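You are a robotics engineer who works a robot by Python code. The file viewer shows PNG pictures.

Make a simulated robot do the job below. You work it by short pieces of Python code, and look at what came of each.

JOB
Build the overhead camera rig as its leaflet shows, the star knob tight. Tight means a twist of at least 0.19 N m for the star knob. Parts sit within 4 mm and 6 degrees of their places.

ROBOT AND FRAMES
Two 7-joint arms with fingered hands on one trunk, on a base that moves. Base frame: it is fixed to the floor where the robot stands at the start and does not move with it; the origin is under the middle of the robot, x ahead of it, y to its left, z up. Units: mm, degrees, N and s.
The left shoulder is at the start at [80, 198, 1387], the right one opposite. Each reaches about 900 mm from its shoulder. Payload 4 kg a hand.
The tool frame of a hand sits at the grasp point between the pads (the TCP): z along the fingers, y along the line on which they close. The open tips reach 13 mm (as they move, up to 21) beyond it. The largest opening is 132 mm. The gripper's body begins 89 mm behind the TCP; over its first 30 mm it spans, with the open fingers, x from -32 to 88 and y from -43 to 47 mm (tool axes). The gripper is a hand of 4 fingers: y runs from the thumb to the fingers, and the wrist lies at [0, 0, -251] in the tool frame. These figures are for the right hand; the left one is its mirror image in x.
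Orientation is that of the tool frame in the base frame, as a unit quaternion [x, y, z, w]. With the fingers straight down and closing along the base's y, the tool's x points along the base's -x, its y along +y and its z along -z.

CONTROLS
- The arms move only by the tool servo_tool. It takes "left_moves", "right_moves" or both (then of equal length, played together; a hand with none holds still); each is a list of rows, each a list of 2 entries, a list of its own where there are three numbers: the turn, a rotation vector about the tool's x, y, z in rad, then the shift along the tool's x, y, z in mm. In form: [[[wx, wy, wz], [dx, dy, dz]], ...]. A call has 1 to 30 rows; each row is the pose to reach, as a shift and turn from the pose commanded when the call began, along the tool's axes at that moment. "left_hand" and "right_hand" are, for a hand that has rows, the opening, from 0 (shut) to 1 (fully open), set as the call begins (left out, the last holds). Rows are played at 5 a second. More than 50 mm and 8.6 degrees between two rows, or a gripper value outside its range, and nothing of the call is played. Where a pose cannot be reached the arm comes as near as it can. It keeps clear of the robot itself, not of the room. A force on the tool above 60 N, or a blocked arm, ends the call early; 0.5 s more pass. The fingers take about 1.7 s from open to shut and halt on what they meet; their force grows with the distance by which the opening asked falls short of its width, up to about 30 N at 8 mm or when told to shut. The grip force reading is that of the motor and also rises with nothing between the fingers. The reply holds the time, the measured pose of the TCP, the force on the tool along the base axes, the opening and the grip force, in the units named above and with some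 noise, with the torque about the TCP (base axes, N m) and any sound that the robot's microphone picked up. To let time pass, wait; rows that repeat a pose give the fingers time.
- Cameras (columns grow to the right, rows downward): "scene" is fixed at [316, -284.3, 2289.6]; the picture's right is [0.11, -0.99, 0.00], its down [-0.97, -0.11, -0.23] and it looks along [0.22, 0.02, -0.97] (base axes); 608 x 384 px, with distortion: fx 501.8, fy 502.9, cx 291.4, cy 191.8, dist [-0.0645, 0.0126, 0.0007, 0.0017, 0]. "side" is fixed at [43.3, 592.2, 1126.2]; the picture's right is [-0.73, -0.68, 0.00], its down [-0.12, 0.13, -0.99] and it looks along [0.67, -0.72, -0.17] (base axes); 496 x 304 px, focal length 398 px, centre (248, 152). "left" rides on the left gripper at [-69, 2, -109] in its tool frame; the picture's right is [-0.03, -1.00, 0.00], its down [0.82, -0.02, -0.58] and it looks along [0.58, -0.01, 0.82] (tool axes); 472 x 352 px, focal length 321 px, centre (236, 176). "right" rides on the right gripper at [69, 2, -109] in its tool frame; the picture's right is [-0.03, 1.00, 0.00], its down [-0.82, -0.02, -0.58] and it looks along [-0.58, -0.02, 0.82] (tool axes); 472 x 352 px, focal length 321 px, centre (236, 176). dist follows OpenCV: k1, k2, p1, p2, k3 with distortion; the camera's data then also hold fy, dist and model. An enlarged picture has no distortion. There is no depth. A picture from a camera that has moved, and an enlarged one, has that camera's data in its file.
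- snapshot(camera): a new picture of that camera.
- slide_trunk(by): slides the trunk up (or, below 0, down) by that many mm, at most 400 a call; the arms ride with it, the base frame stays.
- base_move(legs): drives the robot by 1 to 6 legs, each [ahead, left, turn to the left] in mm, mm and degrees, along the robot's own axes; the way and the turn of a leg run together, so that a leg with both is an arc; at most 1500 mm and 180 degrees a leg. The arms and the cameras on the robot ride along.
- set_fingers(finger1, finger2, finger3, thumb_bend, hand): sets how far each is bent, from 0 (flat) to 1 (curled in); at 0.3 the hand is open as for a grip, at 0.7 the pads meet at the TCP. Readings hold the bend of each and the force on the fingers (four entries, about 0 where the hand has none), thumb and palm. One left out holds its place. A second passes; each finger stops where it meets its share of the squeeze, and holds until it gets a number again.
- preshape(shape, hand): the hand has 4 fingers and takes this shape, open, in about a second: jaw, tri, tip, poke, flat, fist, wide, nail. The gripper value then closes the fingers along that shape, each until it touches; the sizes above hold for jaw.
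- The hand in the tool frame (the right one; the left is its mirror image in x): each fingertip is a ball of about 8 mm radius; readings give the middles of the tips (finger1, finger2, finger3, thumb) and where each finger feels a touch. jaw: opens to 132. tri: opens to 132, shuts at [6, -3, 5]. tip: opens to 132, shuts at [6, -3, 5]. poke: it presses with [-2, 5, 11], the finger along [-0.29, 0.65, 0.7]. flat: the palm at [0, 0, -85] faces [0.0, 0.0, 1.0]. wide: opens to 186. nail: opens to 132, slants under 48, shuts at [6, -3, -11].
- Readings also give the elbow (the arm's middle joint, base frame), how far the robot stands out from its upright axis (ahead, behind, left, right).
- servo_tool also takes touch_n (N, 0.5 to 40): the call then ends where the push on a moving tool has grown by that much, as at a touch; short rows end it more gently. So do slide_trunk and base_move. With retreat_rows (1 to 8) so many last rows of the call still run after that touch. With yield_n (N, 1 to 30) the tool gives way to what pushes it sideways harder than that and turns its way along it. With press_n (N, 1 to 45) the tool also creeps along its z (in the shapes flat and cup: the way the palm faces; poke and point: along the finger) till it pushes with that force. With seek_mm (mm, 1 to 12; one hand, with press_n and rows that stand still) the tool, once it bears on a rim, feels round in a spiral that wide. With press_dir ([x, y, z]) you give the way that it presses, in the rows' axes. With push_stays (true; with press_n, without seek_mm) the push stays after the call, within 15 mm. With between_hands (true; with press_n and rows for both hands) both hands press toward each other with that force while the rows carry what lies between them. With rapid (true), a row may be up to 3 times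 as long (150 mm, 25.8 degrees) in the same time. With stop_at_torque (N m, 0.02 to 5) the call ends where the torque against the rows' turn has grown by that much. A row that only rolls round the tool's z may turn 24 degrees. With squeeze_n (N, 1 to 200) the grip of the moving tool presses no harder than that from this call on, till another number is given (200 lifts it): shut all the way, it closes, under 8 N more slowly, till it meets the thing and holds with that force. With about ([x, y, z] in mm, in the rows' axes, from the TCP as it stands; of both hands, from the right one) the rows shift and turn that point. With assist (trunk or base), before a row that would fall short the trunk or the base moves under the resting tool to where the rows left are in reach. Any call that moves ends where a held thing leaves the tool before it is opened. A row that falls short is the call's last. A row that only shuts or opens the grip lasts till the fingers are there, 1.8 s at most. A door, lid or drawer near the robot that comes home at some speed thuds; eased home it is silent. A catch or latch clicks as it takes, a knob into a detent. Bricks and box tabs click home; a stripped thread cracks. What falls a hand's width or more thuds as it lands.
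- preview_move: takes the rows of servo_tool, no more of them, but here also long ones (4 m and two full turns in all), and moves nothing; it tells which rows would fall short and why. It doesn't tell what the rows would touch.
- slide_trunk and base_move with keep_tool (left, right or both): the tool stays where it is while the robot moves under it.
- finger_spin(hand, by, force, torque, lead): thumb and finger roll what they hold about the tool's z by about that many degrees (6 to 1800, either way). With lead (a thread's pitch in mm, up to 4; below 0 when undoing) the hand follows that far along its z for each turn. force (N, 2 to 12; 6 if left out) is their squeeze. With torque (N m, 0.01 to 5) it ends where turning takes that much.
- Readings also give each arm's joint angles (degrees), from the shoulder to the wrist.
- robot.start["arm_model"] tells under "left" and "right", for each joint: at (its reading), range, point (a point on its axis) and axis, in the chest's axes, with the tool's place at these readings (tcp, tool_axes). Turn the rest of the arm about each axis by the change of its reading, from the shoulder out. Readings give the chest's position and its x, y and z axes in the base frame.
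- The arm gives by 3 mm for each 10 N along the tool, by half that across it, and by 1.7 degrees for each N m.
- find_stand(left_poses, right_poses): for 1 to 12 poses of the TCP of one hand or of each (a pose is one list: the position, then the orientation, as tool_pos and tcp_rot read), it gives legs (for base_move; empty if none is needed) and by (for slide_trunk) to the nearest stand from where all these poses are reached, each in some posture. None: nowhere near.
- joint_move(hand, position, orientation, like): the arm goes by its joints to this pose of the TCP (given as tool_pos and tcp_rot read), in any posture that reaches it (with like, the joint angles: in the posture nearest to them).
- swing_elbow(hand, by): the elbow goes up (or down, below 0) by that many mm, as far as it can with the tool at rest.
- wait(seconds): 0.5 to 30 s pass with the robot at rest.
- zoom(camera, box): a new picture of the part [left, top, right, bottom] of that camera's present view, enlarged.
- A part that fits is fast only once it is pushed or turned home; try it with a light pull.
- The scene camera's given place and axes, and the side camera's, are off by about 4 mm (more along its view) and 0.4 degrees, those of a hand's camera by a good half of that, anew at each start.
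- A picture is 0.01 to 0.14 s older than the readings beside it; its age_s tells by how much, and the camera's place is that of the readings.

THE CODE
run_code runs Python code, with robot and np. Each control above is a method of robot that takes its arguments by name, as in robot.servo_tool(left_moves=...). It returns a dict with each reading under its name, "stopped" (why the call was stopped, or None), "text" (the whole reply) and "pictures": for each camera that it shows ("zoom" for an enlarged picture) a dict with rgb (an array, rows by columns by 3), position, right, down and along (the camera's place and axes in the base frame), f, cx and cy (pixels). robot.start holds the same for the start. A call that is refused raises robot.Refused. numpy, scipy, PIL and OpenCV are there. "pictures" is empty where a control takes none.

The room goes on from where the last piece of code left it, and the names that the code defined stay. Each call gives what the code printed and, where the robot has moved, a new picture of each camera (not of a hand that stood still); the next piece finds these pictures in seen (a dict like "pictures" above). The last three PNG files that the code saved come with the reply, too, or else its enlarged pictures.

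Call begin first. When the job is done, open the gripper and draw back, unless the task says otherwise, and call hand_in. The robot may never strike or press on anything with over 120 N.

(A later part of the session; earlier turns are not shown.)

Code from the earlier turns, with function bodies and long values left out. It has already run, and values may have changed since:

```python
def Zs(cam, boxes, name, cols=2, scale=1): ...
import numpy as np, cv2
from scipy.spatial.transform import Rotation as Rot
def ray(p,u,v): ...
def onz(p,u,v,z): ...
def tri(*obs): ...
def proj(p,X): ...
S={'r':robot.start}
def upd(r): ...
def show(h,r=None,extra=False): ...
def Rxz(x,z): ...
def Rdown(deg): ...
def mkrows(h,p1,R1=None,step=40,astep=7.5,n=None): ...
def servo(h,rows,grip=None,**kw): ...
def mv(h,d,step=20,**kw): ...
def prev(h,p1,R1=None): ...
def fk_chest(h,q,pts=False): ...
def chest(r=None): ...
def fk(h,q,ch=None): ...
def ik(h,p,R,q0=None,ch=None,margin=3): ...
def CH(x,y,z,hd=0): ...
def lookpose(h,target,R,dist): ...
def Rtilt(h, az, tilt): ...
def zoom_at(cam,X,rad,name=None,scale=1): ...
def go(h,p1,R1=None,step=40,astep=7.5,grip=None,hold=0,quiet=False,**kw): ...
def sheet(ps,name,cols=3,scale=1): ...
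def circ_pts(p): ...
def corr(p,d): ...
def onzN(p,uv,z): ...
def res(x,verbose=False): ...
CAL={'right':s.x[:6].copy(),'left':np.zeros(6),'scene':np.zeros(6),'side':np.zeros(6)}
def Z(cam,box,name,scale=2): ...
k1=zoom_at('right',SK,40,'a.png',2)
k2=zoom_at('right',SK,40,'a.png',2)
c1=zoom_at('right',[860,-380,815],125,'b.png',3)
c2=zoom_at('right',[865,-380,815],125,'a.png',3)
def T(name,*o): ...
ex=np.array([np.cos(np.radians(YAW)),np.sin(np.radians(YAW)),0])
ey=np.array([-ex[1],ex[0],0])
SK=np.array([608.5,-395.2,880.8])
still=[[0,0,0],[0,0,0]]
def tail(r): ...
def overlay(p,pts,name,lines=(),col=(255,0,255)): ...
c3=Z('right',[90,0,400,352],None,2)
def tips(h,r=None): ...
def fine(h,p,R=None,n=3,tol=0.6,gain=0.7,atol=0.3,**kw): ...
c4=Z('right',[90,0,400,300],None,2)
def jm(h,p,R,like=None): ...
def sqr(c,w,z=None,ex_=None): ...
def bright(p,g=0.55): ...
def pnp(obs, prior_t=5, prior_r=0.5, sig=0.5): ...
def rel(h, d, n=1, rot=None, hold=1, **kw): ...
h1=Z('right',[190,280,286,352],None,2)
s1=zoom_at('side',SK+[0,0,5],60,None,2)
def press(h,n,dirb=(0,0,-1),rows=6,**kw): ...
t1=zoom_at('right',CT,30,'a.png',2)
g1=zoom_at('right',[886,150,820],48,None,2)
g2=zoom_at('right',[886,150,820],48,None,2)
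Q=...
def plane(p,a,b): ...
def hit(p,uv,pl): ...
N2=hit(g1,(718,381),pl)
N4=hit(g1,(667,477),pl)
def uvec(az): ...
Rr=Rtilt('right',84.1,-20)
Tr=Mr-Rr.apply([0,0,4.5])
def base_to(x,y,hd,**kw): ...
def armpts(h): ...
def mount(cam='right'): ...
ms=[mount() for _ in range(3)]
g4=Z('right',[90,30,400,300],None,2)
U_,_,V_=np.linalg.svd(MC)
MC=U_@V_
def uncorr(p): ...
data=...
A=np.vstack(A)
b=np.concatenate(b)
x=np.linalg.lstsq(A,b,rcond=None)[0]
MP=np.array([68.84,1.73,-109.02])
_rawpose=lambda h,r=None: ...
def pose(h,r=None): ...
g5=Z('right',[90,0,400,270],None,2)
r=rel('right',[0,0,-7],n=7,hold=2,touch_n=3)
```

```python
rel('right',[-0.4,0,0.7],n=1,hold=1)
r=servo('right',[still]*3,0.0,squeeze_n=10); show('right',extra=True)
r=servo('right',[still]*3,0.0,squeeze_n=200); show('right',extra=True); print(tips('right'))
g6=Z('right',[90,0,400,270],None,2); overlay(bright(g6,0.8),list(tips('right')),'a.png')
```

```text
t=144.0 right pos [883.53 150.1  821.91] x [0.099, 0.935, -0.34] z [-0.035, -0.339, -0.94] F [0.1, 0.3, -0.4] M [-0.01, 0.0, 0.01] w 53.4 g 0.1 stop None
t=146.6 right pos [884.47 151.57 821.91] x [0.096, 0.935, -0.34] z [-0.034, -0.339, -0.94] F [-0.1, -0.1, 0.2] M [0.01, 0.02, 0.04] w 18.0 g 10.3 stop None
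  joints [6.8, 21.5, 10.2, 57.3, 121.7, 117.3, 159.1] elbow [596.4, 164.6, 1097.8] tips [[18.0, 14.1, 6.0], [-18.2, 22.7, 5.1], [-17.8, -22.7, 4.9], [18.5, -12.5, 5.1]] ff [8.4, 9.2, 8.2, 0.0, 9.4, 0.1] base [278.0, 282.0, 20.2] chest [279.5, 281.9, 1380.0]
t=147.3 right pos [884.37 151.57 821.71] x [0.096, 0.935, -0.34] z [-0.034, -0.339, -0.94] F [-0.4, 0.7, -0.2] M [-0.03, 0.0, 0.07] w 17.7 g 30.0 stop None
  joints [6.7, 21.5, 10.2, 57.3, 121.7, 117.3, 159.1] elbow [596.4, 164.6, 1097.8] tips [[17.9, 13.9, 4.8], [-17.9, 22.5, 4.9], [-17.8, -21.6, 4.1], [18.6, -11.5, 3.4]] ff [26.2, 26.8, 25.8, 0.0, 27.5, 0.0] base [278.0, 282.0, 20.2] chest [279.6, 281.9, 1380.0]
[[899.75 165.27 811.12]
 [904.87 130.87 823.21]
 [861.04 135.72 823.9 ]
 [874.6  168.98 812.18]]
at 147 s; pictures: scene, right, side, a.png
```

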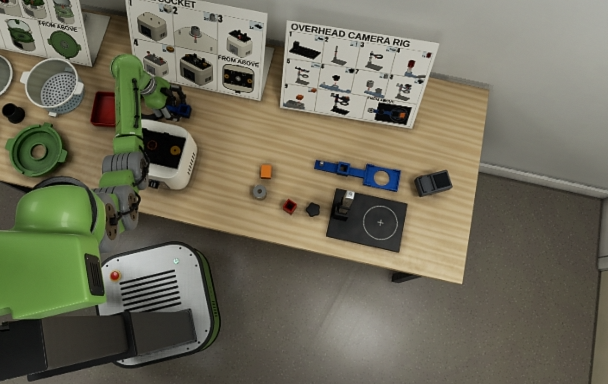

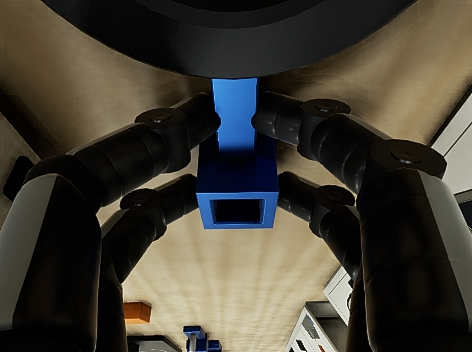

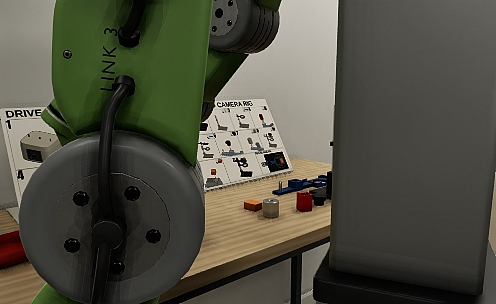

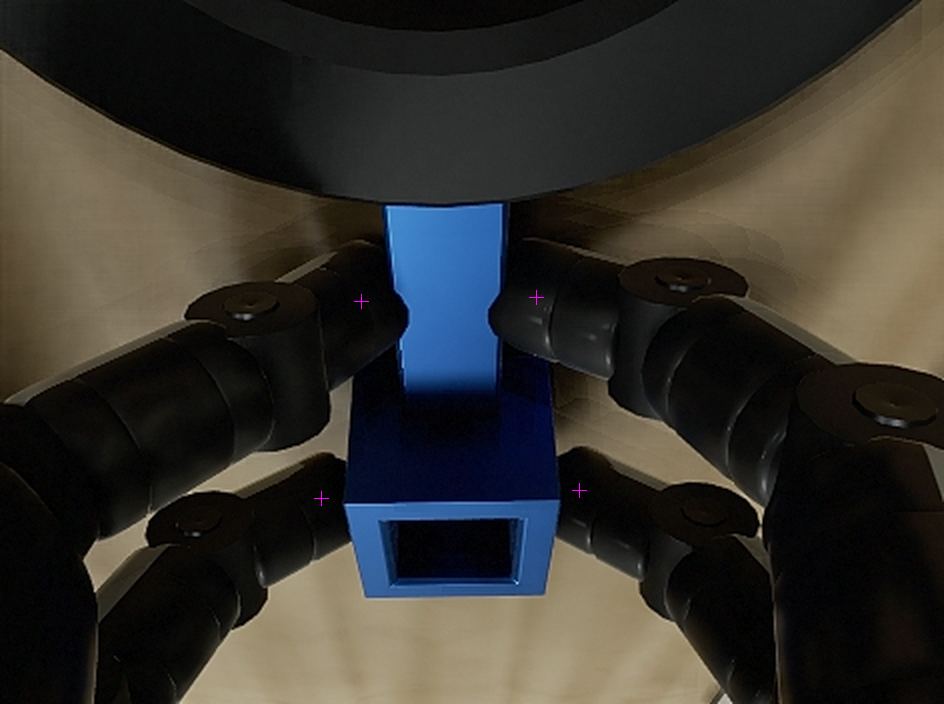

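```python
pG,RG=pose('right')
r=rel('right',[0,0,30],n=8,hold=3); show('right',extra=True)
g7=Z('right',[90,0,400,270],None,2); overlay(bright(g7,0.8),[],'a.png')
```

```text
t=149.6 right pos [883.69 149.14 851.77] x [0.097, 0.934, -0.345] z [-0.036, -0.343, -0.939] F [0.1, 0.9, -2.5] M [-0.1, 0.01, 0.01] w 17.7 g 29.6 stop None
t=149.6 right pos [883.69 149.14 851.77] x [0.097, 0.934, -0.345] z [-0.036, -0.343, -0.939] F [0.1, 0.9, -2.5] M [-0.1, 0.01, 0.01] w 17.7 g 29.6 stop None
  joints [6.7, 18.8, 14.9, 60.6, 116.6, 125.3, 152.8] elbow [592.4, 162.5, 1100.2] tips [[17.9, 13.9, 4.8], [-17.9, 22.5, 4.9], [-17.8, -21.6, 4.1], [18.6, -11.5, 3.4]] ff [26.2, 27.0, 26.3, 0.1, 27.1, 0.0] base [278.0, 282.0, 20.2] chest [279.7, 281.9, 1380.0]
at 150 s; pictures: scene, right, side, a.png
```

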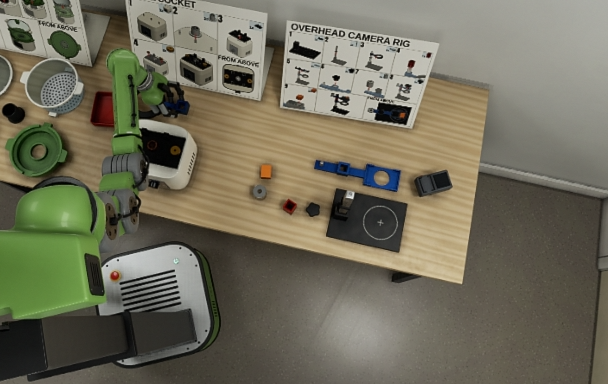

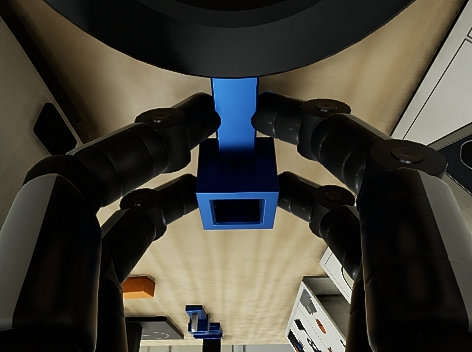

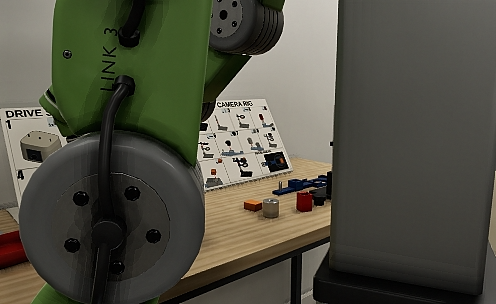

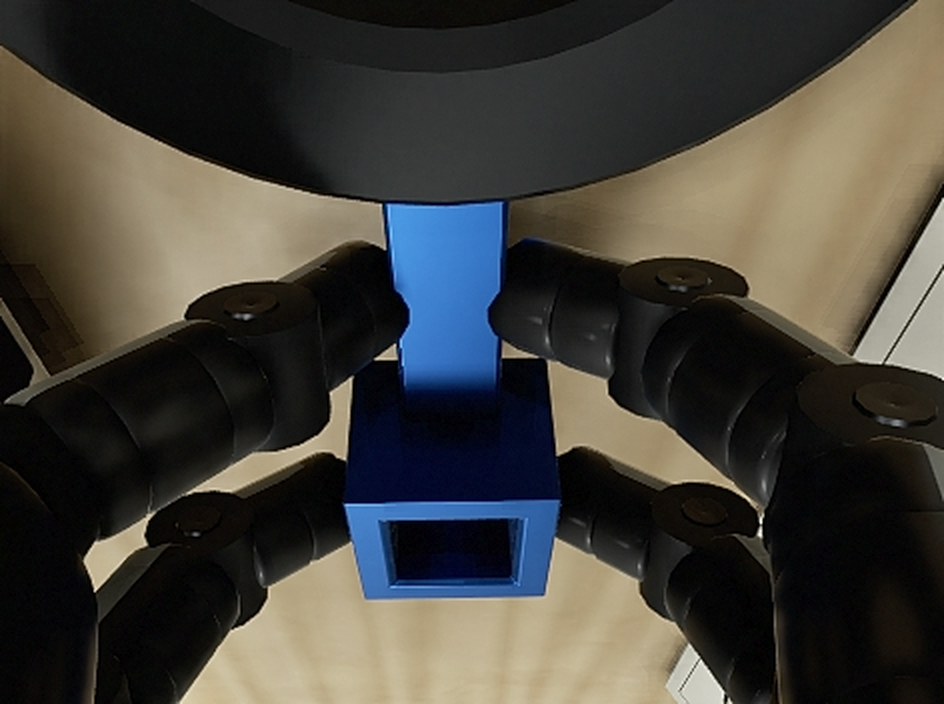

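```python
cs=[onz(g6,u_,v_,830) for u_,v_ in [(345,503),(559,500),(545,594),(366,597)]]
print(np.array(cs),[np.linalg.norm(cs[i]-cs[(i+1)%4]).round(1) for i in range(4)])
for z in [829,830,831,832]:
    cs=[onz(g6,u_,v_,z) for u_,v_ in [(345,503),(559,500),(545,594),(366,597)]]
    print(z,np.mean(cs,0),[np.linalg.norm(cs[i]-cs[(i+1)%4]).round(1) for i in range(4)], onz(g6,351,359,z-29.7),onz(g6,550,358,z-29.7))
go('right',[884,150,1060],Rr,step=25); show('right',extra=True)
```

```text
[[867.22 143.14 830.  ]
 [900.95 139.18 830.  ]
 [897.65 105.32 830.  ]
 [863.46 109.09 830.  ]] [np.float64(34.0), np.float64(34.0), np.float64(34.4), np.float64(34.3)]
829 [882.11 122.35 829.  ] [np.float64(34.4), np.float64(34.5), np.float64(34.9), np.float64(34.7)] [866.38 142.87 799.3 ] [901.94 138.21 799.3 ]
830 [882.32 124.18 830.  ] [np.float64(34.0), np.float64(34.0), np.float64(34.4), np.float64(34.3)] [866.68 143.97 800.3 ] [901.89 139.34 800.3 ]
831 [882.53 126.02 831.  ] [np.float64(33.5), np.float64(33.5), np.float64(33.9), np.float64(33.8)] [866.98 145.06 801.3 ] [901.84 140.48 801.3 ]
832 [882.74 127.86 832.  ] [np.float64(33.0), np.float64(33.1), np.float64(33.4), np.float64(33.3)] [867.29 146.15 802.3 ] [901.79 141.62 802.3 ]
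t=151.9 right pos [ 882.69  149.64 1059.32] x [0.094, 0.937, -0.338] z [-0.031, -0.336, -0.941] F [0.2, 0.2, -1.5] M [-0.1, -0.02, 0.02] w 17.7 g 29.7 stop None
t=151.9 right pos [ 882.69  149.64 1059.32] x [0.094, 0.937, -0.338] z [-0.031, -0.336, -0.941] F [0.2, 0.2, -1.5] M [-0.1, -0.02, 0.02] w 17.7 g 29.7 stop None
  joints [6.7, 5.8, 70.4, 37.4, 83.5, 165.0, 114.6] elbow [603.8, 163.8, 1209.9] tips [[17.9, 13.9, 4.8], [-17.9, 22.5, 4.9], [-17.8, -21.6, 4.1], [18.6, -11.5, 3.4]] ff [26.1, 27.2, 26.6, 0.1, 26.8, 0.0] base [278.0, 282.0, 20.2] chest [279.3, 282.0, 1380.0]
at 152 s; pictures: scene, right, side
```

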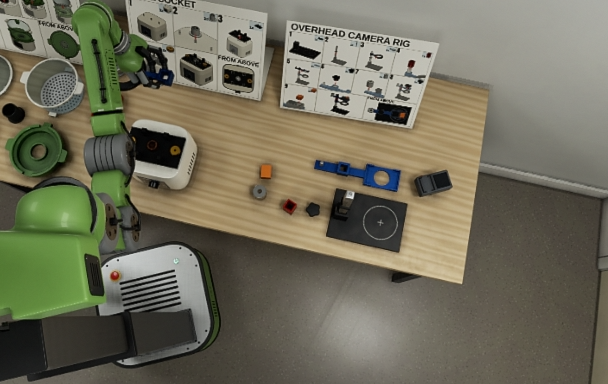

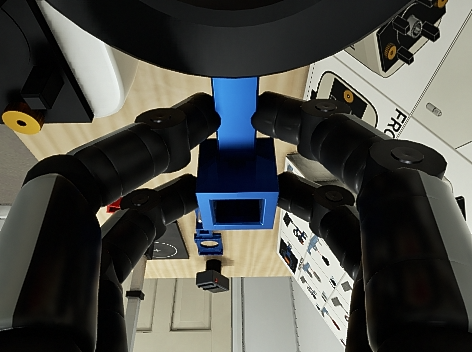

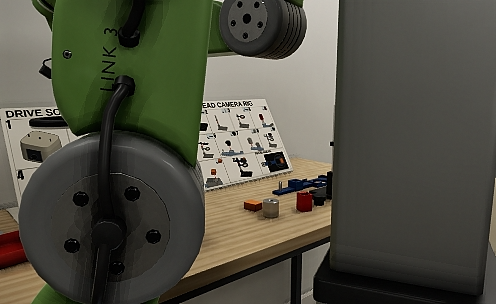

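```python
def part_in_tool(pT,RT,pP,RP): return RT.inv().apply(pP-pT), RT.inv()*RP
def tool_for(rel_,pP,RP):
    RT=RP*rel_[1].inv(); return pP-RT.apply(rel_[0]),RT
def part_now(rel_):
    p,R=pose('right'); return p+R.apply(rel_[0]),R*rel_[1]
def Rz(a): return Rot.from_euler('z',a,degrees=True)
RING=part_in_tool(pG,RG,np.array([882.4,124.8,800.5]),Rz(83.8)*Rot.from_euler('y',0.3,degrees=True)); print(RING[0],RING[1].as_matrix())
base_to(200,150,0); base_to(30,150,0); show('right',extra=True)
p1,R1=tool_for(RING,np.array([590,-30,1040.]),Rz(174)); prev('right',p1,R1)
```

```text
[-18.01   0.75  29.08] [[ 0.94  0.01 -0.34]
 [ 0.01 -1.    0.  ]
 [-0.34 -0.   -0.94]]
base [202.6, 150.4, 0.0] None 
base [27.4, 149.6, 0.2] None 
t=156.3 right pos [ 555.14 -182.2  1057.13] x [0.41, 0.846, -0.34] z [-0.15, -0.306, -0.94] F [0.0, 1.0, -2.1] M [-0.12, 0.07, -0.02] w 17.5 g 29.7 stop None
  joints [6.8, 5.9, 70.3, 37.3, 83.5, 164.9, 114.6] elbow [296.0, -72.2, 1212.7] tips [[17.9, 13.9, 4.8], [-17.9, 22.5, 4.9], [-17.8, -21.6, 4.1], [18.6, -11.5, 3.4]] ff [26.4, 27.0, 26.6, 0.0, 26.7, 0.0] base [27.4, 149.6, 0.2] chest [34.6, 148.3, 1379.3]
every row is in reach
right fingertips at the last pose, as now bent (base frame): [[547.0, -13.0, 1053.0], [582.0, -7.0, 1065.0], [577.0, -50.0, 1066.0], [544.0, -38.0, 1053.0]]
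at 156 s; pictures: scene, right, left, side
```

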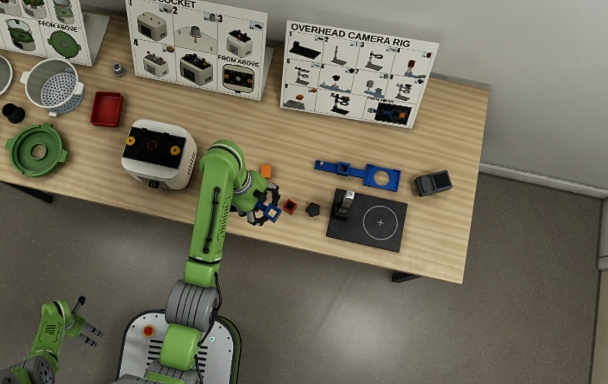

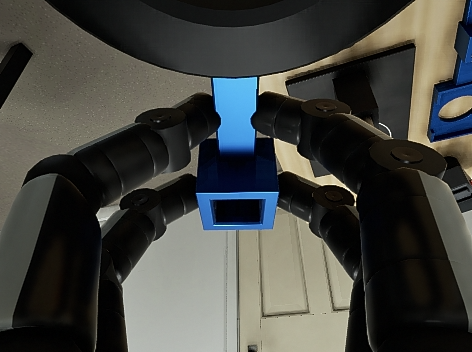

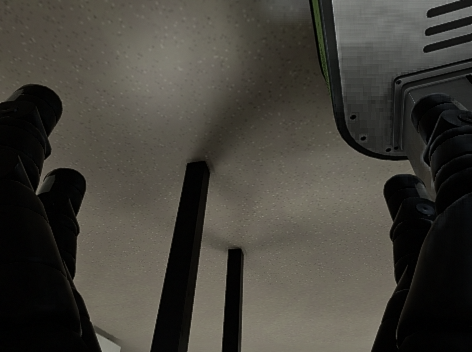

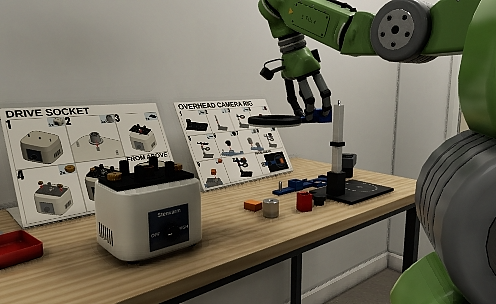

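```python
go('right',p1,R1,astep=6)
p2,R2=tool_for(RING,np.array([600,-10,1060.]),Rz(263.7)); prev('right',p2,R2)
go('right',p2,R2,astep=6)
p3,R3=tool_for(RING,np.array([605,-10,1112.]),Rz(263.7)); prev('right',p3,R3)
go('right',p3,R3,hold=2); show('right',extra=True)
```

```text
t=160.5 right pos [ 559.98  -27.23 1062.98] x [-0.936, 0.094, -0.339] z [0.338, -0.031, -0.941] F [0.2, 0.5, -1.7] M [-0.02, -0.1, 0.0] w 17.5 g 29.6 stop None
  !! off 3.8 0.3
every row is in reach
right fingertips at the last pose, as now bent (base frame): [[585.0, -50.0, 1071.0], [579.0, -16.0, 1083.0], [622.0, -21.0, 1084.0], [609.0, -54.0, 1072.0]]
t=163.9 right pos [ 597.79  -38.   1082.91] x [-0.099, -0.936, -0.338] z [0.032, 0.336, -0.941] F [0.4, 0.1, -1.3] M [0.08, -0.01, -0.01] w 17.4 g 29.7 stop None
every row is in reach
right fingertips at the last pose, as now bent (base frame): [[590.0, -49.0, 1123.0], [584.0, -14.0, 1133.0], [627.0, -19.0, 1135.0], [614.0, -53.0, 1122.0]]
t=164.8 right pos [ 603.24  -36.25 1133.52] x [-0.098, -0.938, -0.332] z [0.031, 0.331, -0.943] F [0.4, 0.2, -1.8] M [0.13, -0.02, -0.03] w 17.4 g 30.2 stop None
t=164.8 right pos [ 603.24  -36.25 1133.52] x [-0.098, -0.938, -0.332] z [0.031, 0.331, -0.943] F [0.4, 0.2, -1.8] M [0.13, -0.02, -0.03] w 17.4 g 30.2 stop None
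  joints [8.3, 12.9, 83.9, 18.7, 137.0, 153.0, -57.5] elbow [304.8, -76.7, 1272.1] tips [[18.1, 13.5, 3.9], [-17.9, 22.5, 4.9], [-17.8, -21.6, 4.1], [18.6, -11.5, 3.4]] ff [27.5, 26.7, 26.7, 0.1, 27.6, 0.1] base [26.9, 149.6, 0.1] chest [29.6, 149.6, 1379.1]
at 165 s; pictures: scene, right, side
```

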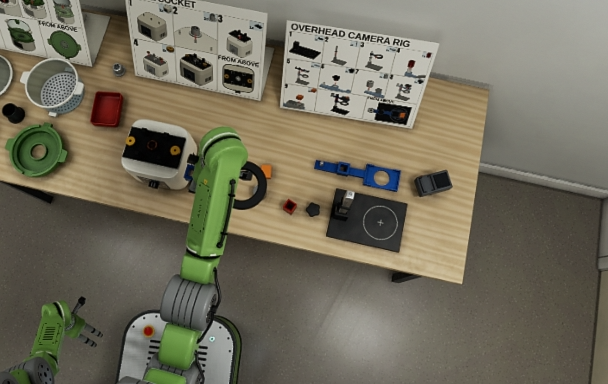

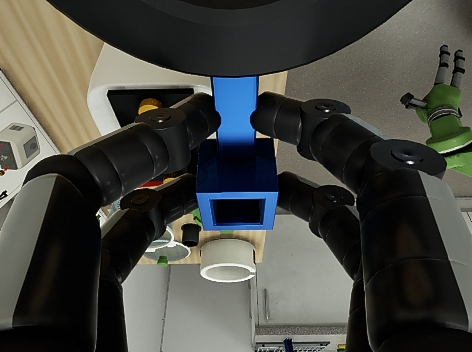

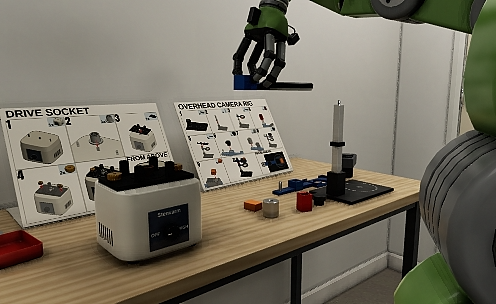

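```python
base_to(27,-260,0); show('right',extra=True)
CT=np.array([608.8,-394.3,1068.]); uu=uvec(263.7)
p4,R4=tool_for(RING,CT+uu*65+[0,0,44],Rz(263.7)); go('right',p4,R4,step=20)
p4,R4=tool_for(RING,CT+uu*65+[0,0,-30],Rz(263.7)); go('right',p4,R4,step=15,hold=3,touch_n=6); show('right',extra=True)
t2=zoom_at('right',CT+[0,0,3],24,'a.png',2)
t2s=zoom_at('side',CT+uu*40+[0,0,0],75,'b.png',2)
```

```text
base [26.4, -263.9, 0.3] None 
t=167.7 right pos [ 602.5  -442.35 1133.37] x [-0.098, -0.939, -0.331] z [0.03, 0.329, -0.944] F [0.3, 0.2, -1.0] M [0.1, -0.02, 0.01] w 17.4 g 29.8 stop None
  joints [8.2, 12.9, 83.9, 18.8, 137.1, 153.0, -57.4] elbow [303.8, -486.8, 1272.8] tips [[18.1, 13.5, 3.9], [-17.9, 22.5, 4.9], [-17.8, -21.6, 4.1], [18.6, -11.5, 3.4]] ff [27.5, 26.8, 26.7, 0.0, 27.6, 0.1] base [26.4, -263.9, 0.3] chest [29.4, -257.8, 1380.4]
t=168.8 right pos [ 599.02 -488.64 1131.62] x [-0.097, -0.937, -0.335] z [0.034, 0.333, -0.942] F [0.7, 0.1, -1.9] M [0.12, -0.01, 0.0] w 17.4 g 30.2 stop None
  !! off 3.6 0.0
t=172.9 right pos [ 601.7  -486.28 1061.11] x [-0.096, -0.937, -0.336] z [0.041, 0.334, -0.942] F [0.3, -0.5, -1.5] M [0.11, -0.03, 0.0] w 17.7 g 30.2 stop None
t=172.9 right pos [ 601.7  -486.28 1061.11] x [-0.096, -0.937, -0.336] z [0.041, 0.334, -0.942] F [0.3, -0.5, -1.5] M [0.11, -0.03, 0.0] w 17.7 g 30.2 stop None
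  joints [12.9, 8.5, 74.4, 26.8, 144.7, 143.1, -56.0] elbow [297.1, -501.9, 1229.2] tips [[18.1, 13.5, 3.9], [-17.9, 22.5, 4.9], [-17.8, -21.6, 4.1], [18.0, -12.1, 3.5]] ff [27.4, 26.9, 25.8, 0.1, 28.4, 0.1] base [26.5, -264.2, 0.3] chest [30.0, -260.9, 1380.5]
at 173 s; pictures: scene, right, left, side, a.png, b.png
```

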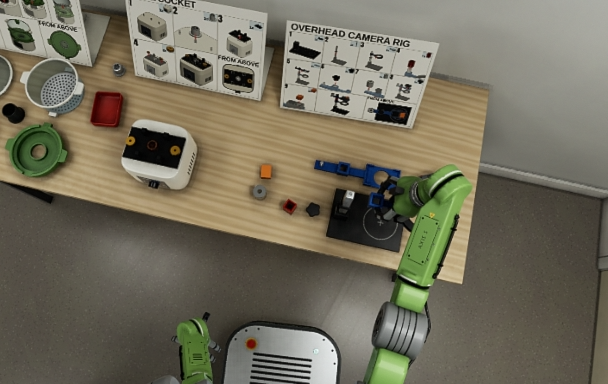

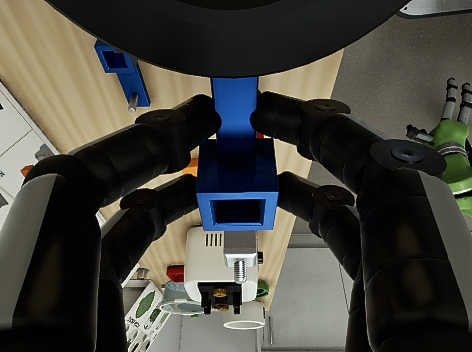

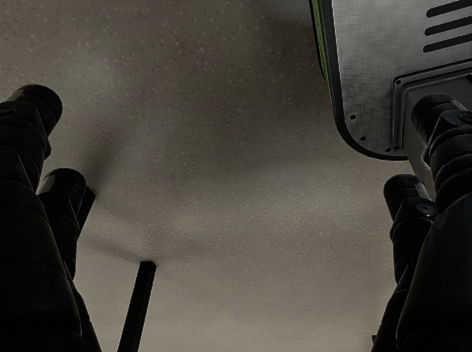

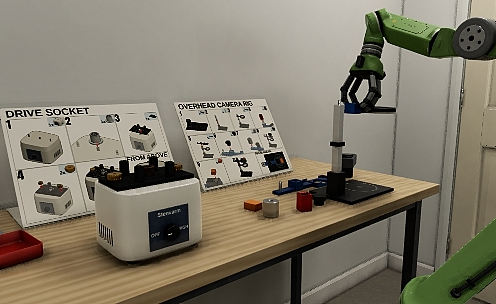

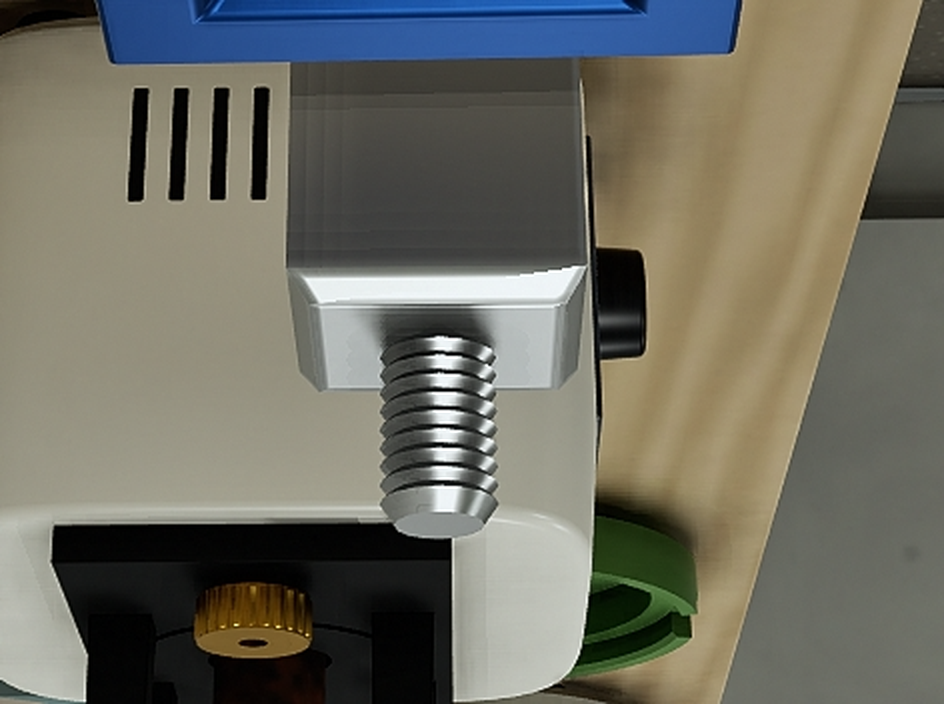

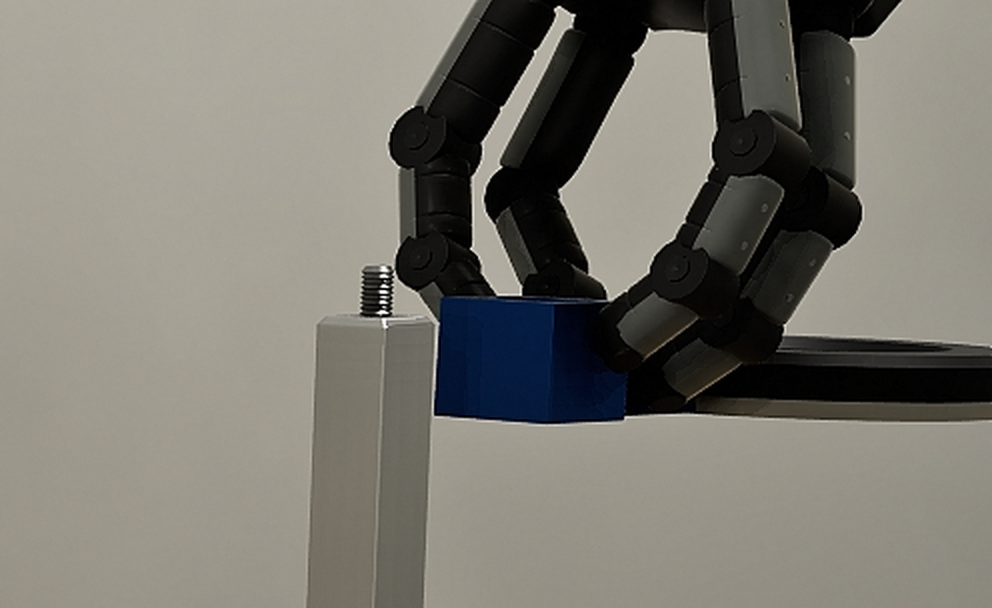

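```python
ST=T('stud top',(t1,451,228),(t2,439,525)); cc=T('corner -x-y',(t1,577,433),(t2,587,265)); print('centre from corner',cc+ex*10+ey*10)
a_=onz(t2,287,268,cc[2]); b_=onz(t2,587,265,cc[2]); print(a_,b_,np.linalg.norm(a_-b_),np.degrees(np.arctan2(*(a_-b_)[1::-1])))
pp,Rp_=part_now(RING); print('sleeve bottom',pp,Rp_.as_euler('ZYX',degrees=True))
def boxpts(p,R,w,h): return [p+R.apply([a*w/2,b*w/2,z]) for z in (0,h) for a,b in [(1,1),(1,-1),(-1,-1),(-1,1)]]
obs=[(t2s,377,266,ST),(t2s,434,322,cc),(s1,335,354,sqr(SK,37)[0]-[0,0,1]),(s1,486,383,sqr(SK,37)[3]-[0,0,1]),(s1,599,355,sqr(SK,37)[2]-[0,0,1])]
s1raw=zoom_at('side',SK+[0,0,5],60,None,2); overlay(bright(s1raw),[],'b.png')
d,rs=pnp(obs[:2],4,0.4); print(d[:3],np.degrees(d[3:]),rs)
overlay(bright(corr(t2s,d)),boxpts(pp,Rp_,34,30),'a.png')
```

```text
stud top [ 610.21 -393.55 1080.81] 0.87
corner -x-y [ 599.05 -402.42 1066.84] 0.76
centre from corner [ 610.08 -393.58 1066.84]
[ 619.64 -402.9  1066.84] [ 599.55 -400.67 1066.84] 20.218990049655027 -6.327063040762716
sleeve bottom [ 603.88 -459.62 1039.79] [-96.35   0.07   0.4 ]
[ 0.78 -0.29 -0.45] [0.07 0.17 0.04] [[-0.03 -0.26]
 [ 0.04  0.25]]
at 173 s; pictures: b.png, a.png
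```

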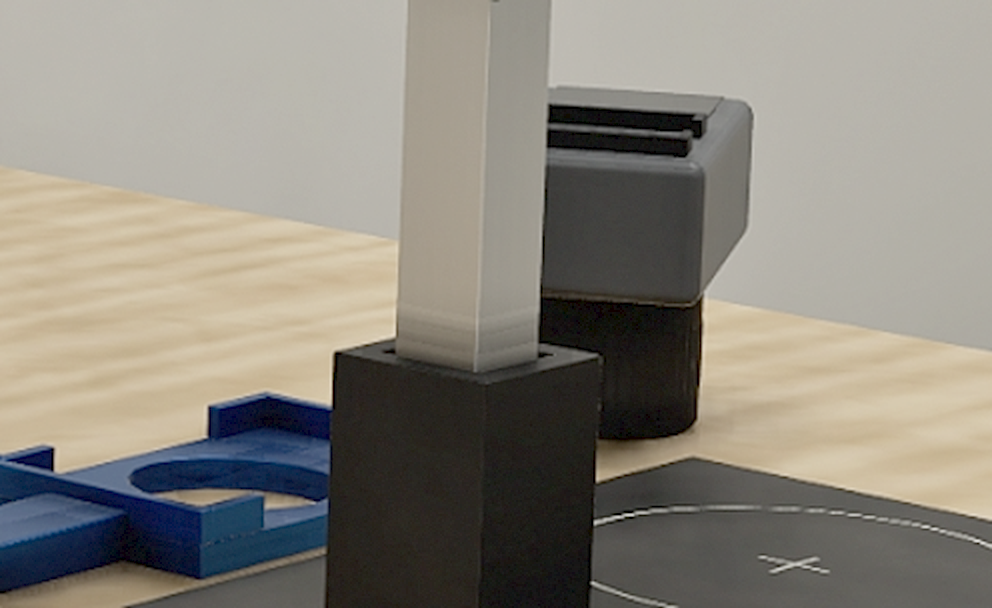

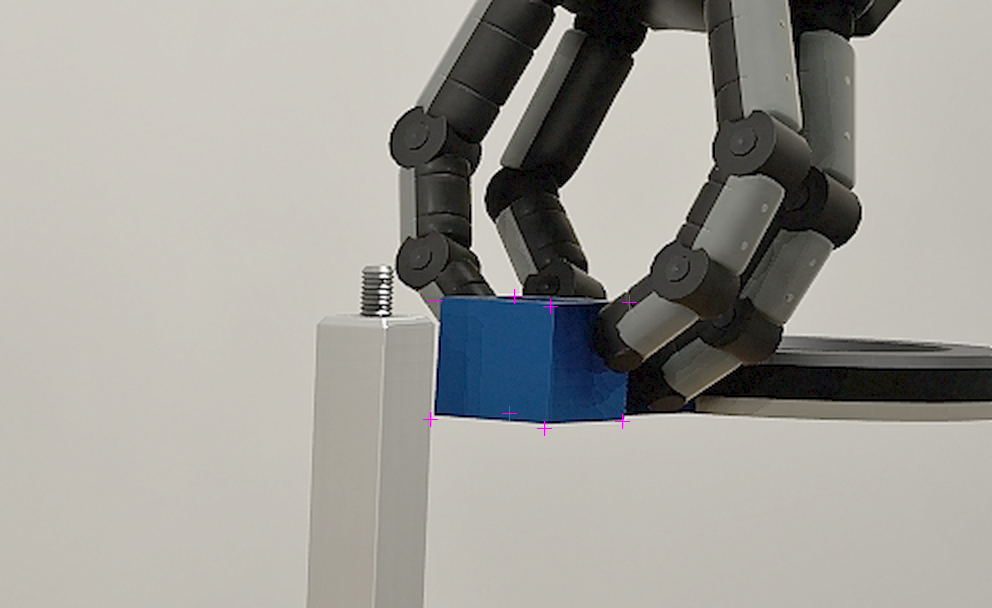

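```python
CAL['side']=d.copy()
CT=np.array([610.1,-393.6,1068.5]); Rrig=Rz(263.7)
def place(rel_,pP,RP=None,fin=False,**kw):
    p,R=tool_for(rel_,np.array(pP,float),RP or Rrig)
    r=go('right',p,R,quiet=True,**kw)
    if fin and not r['stopped']: fine('right',p,R,**({'touch_n':kw['touch_n']} if 'touch_n' in kw else {}))
    else: show('right')
    pp,Rp_=part_now(rel_); print('   part',pp,Rp_.as_euler('ZYX',degrees=True)); return r
place(RING,CT+uu*65+[0,0,30],step=20)
place(RING,CT+[0.5,0,30],step=15,hold=1)
place(RING,CT+[0.5,0,17],step=5,hold=2,fin=True,touch_n=4)
t3s=zoom_at('side',CT+[0,0,12],50,None,2); overlay(bright(t3s),boxpts(*part_now(RING),34,30),'a.png')
```

```text
t=173.9 right pos [ 600.68 -482.95 1118.9 ] x [-0.1, -0.936, -0.337] z [0.035, 0.336, -0.941] F [0.2, -0.2, -1.4] M [0.12, 0.01, 0.02] w 17.6 g 30.5 stop None
   part [ 602.74 -456.26 1097.61] [-96.44   0.12  -0.03]
t=175.5 right pos [ 608.79 -420.   1121.21] x [-0.099, -0.936, -0.338] z [0.032, 0.336, -0.941] F [0.8, 0.5, -2.3] M [0.1, 0.01, -0.02] w 17.6 g 29.7 stop None
   part [ 610.75 -393.3  1099.92] [-96.33   0.13  -0.18]
t=177.6 right pos [ 608.46 -420.6  1106.64] x [-0.1, -0.938, -0.332] z [0.034, 0.33, -0.943] F [0.2, -0.4, -0.9] M [0.12, 0.0, -0.03] w 17.8 g 29.6 stop None
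   err [-0.14 -0.35 -0.22] [-0.19  0.03 -0.14]
   part [ 610.51 -394.02 1085.19] [-96.44  -0.19  -0.01]
at 178 s; pictures: scene, right, side, a.png
```

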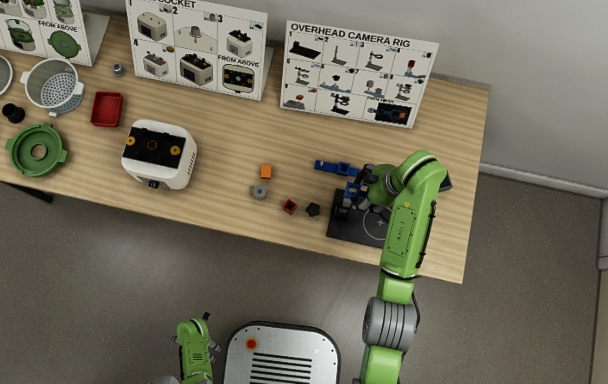

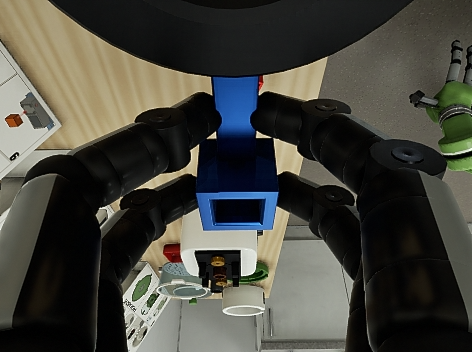

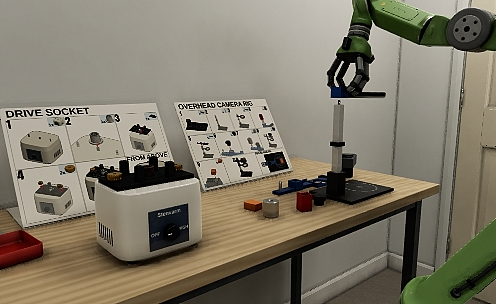

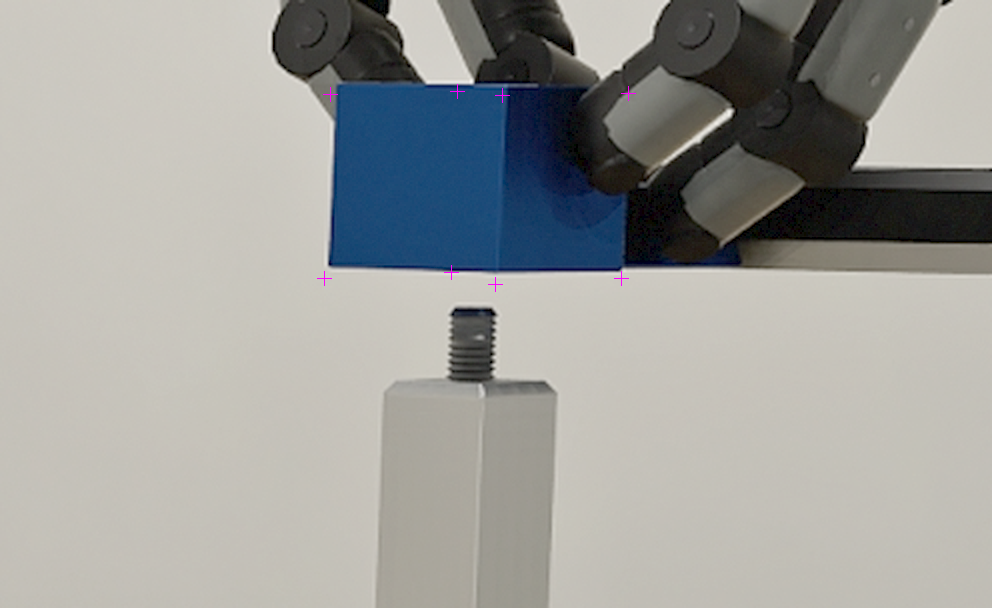

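```python
r=rel('right',[0,0,-16],n=6,hold=2,touch_n=4); print(part_now(RING)[0])
t3s=zoom_at('side',CT+[0,0,5],50,None,2); a_=overlay(bright(t3s),boxpts(*part_now(RING),34,30),None)
if not r['stopped']:
    r=rel('right',[0,0,-16],n=10,hold=2,touch_n=5); print(part_now(RING)[0])
t3s=zoom_at('side',CT+[0,0,5],50,None,2); b_=overlay(bright(t3s),boxpts(*part_now(RING),34,30),None)
sheet([a_[:,200:800],b_[:,200:800]],'a.png',2)
```

```text
t=179.4 right pos [ 609.7  -420.49 1091.59] x [-0.1, -0.937, -0.334] z [0.036, 0.332, -0.943] F [0.6, -0.1, -1.4] M [0.09, -0.03, 0.01] w 17.8 g 30.2 stop None
[ 611.79 -393.89 1070.18]
t=182.0 right pos [ 608.6  -421.29 1074.19] x [-0.1, -0.937, -0.334] z [0.036, 0.332, -0.943] F [0.1, -0.2, -1.7] M [0.12, -0.01, -0.01] w 17.8 g 30.4 stop None
[ 610.69 -394.69 1052.78]
at 182 s; pictures: scene, right, side, a.png
```

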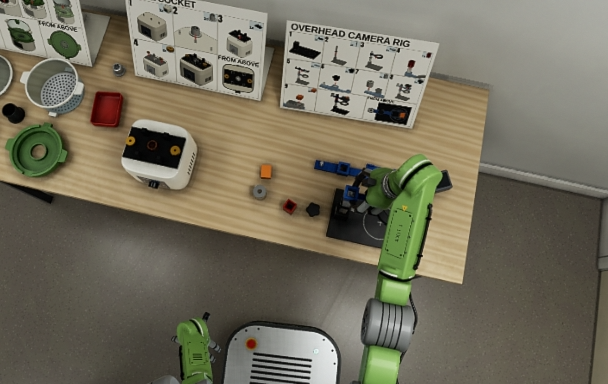

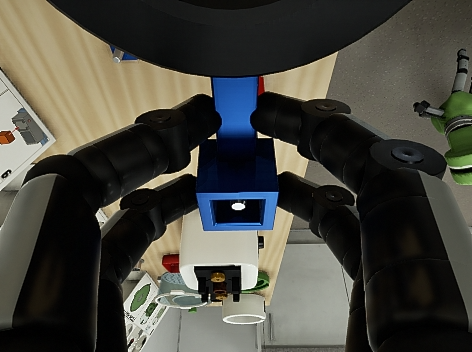

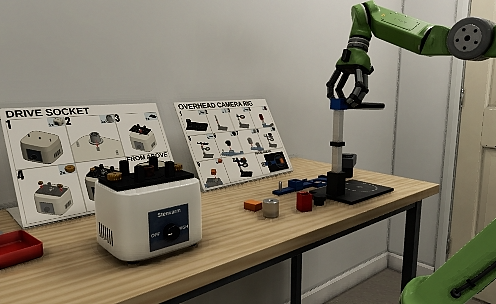

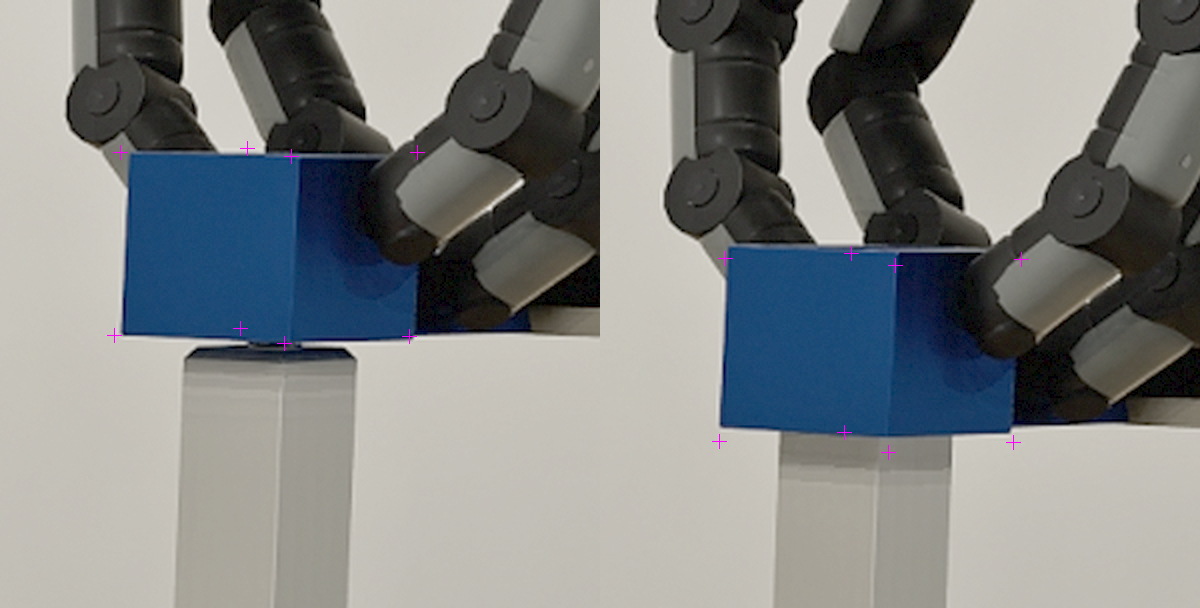

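```python
for dz in [-35,-35]:
    r=rel('right',[-0.2,0,dz],n=10,hold=1,touch_n=6); print(part_now(RING)[0])
    if r['stopped']: break
t3s=zoom_at('side',CT+[0,0,-45],90,None,2); overlay(bright(t3s),[],'a.png')
```

```text
t=184.4 right pos [ 609.16 -421.6  1040.04] x [-0.1, -0.938, -0.332] z [0.034, 0.33, -0.943] F [-1.0, 0.2, -1.4] M [0.15, -0.04, -0.03] w 17.8 g 29.8 stop None
[ 611.21 -395.02 1018.59]
t=186.9 right pos [ 608.26 -419.9  1006.04] x [-0.1, -0.938, -0.332] z [0.034, 0.33, -0.943] F [-0.6, 0.4, -1.6] M [0.15, -0.01, -0.01] w 17.8 g 29.9 stop None
[ 610.31 -393.32  984.59]
at 187 s; pictures: scene, right, side, a.png
```

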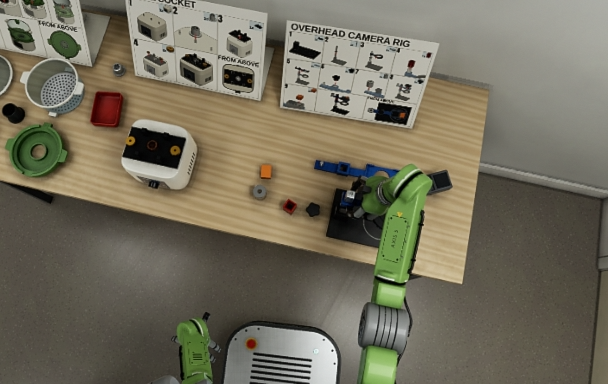

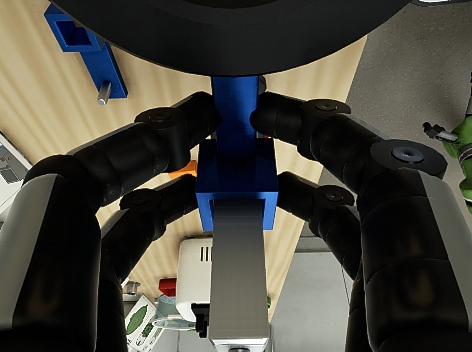

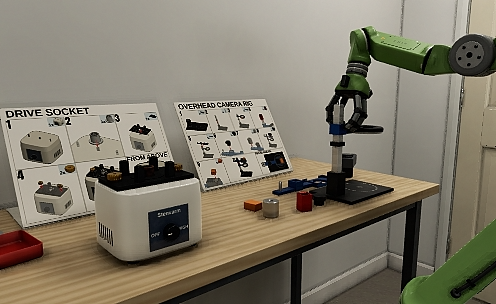

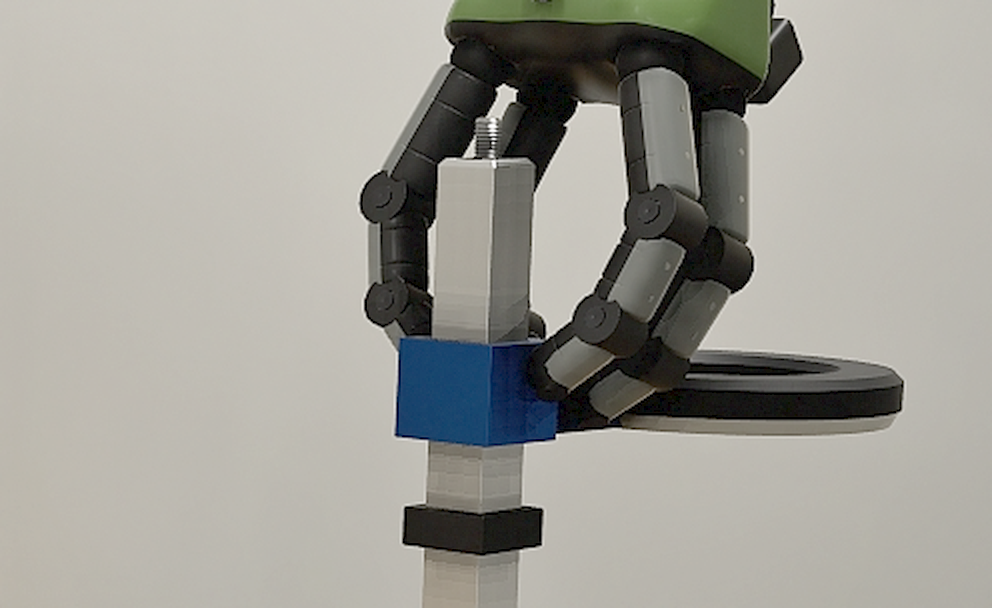

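```python
r=rel('right',[0,0,-25],n=15,hold=1,touch_n=5); print(part_now(RING)[0],r['right_finger forces'])
t3s=zoom_at('side',CT+[0,0,-50],80,None,2); overlay(bright(t3s),[],'a.png')
```

```text
t=190.6 right pos [ 608.46 -418.9   984.64] x [-0.1, -0.938, -0.332] z [0.034, 0.33, -0.943] F [0.5, 0.8, -0.3] M [0.11, -0.04, 0.03] w 17.9 g 30.5 stop stopped in row 16 (right hand): the force on the tool changed by as much as was asked; the commanded pose now lies on the row's line, as far along as the tool got
[ 610.51 -392.32  963.19] [29.8, 26.6, 26.8, 0.0, 29.5, 0.0]
at 191 s; pictures: scene, right, side, a.png
```

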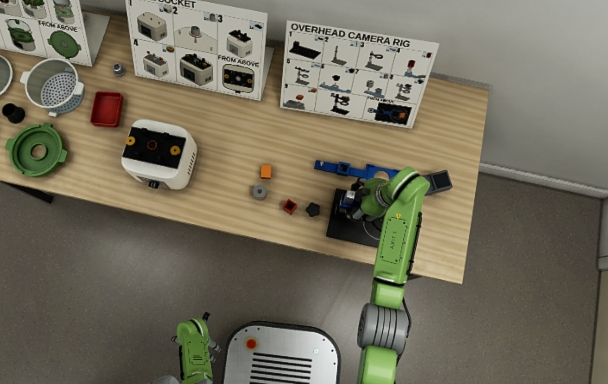

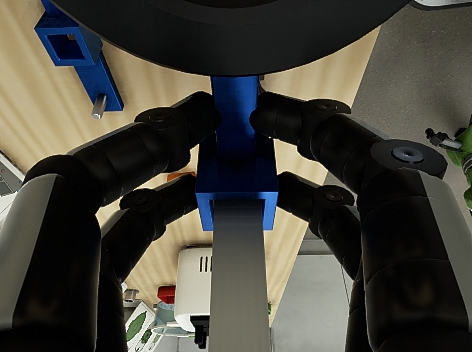

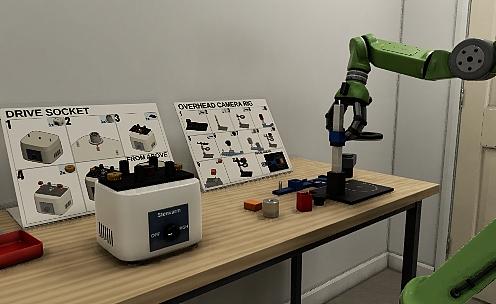

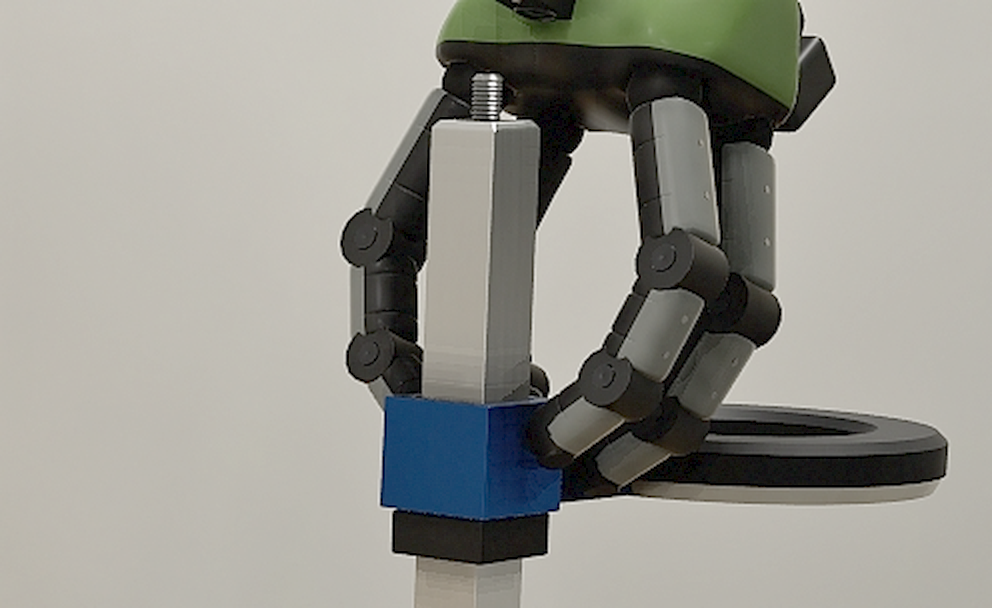

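```python
servo('right',[still]*2,0.45); show('right')
rel('right',np.array([0,0,30])+uu*4,n=4,hold=0,touch_n=5)
rel('right',[0,0,110],n=6,hold=2)
t3s=zoom_at('side',CT+[0,0,-80],110,None,2); overlay(bright(t3s),[],'a.png')
```

```text
t=192.1 right pos [ 608.6  -420.29  983.99] x [-0.1, -0.937, -0.334] z [0.036, 0.332, -0.943] F [-0.2, -0.3, 0.9] M [0.03, -0.03, 0.02] w 59.8 g 0.1 stop None
t=193.7 right pos [ 607.9  -423.79 1014.79] x [-0.1, -0.937, -0.334] z [0.036, 0.332, -0.943] F [0.4, 0.8, -0.5] M [-0.01, -0.06, 0.03] w 59.5 g 0.1 stop None
t=195.4 right pos [ 607.5  -425.69 1124.39] x [-0.1, -0.937, -0.334] z [0.036, 0.332, -0.943] F [0.4, -0.3, 0.5] M [0.01, -0.02, -0.01] w 59.5 g 0.1 stop None
at 195 s; pictures: scene, right, side, a.png
```

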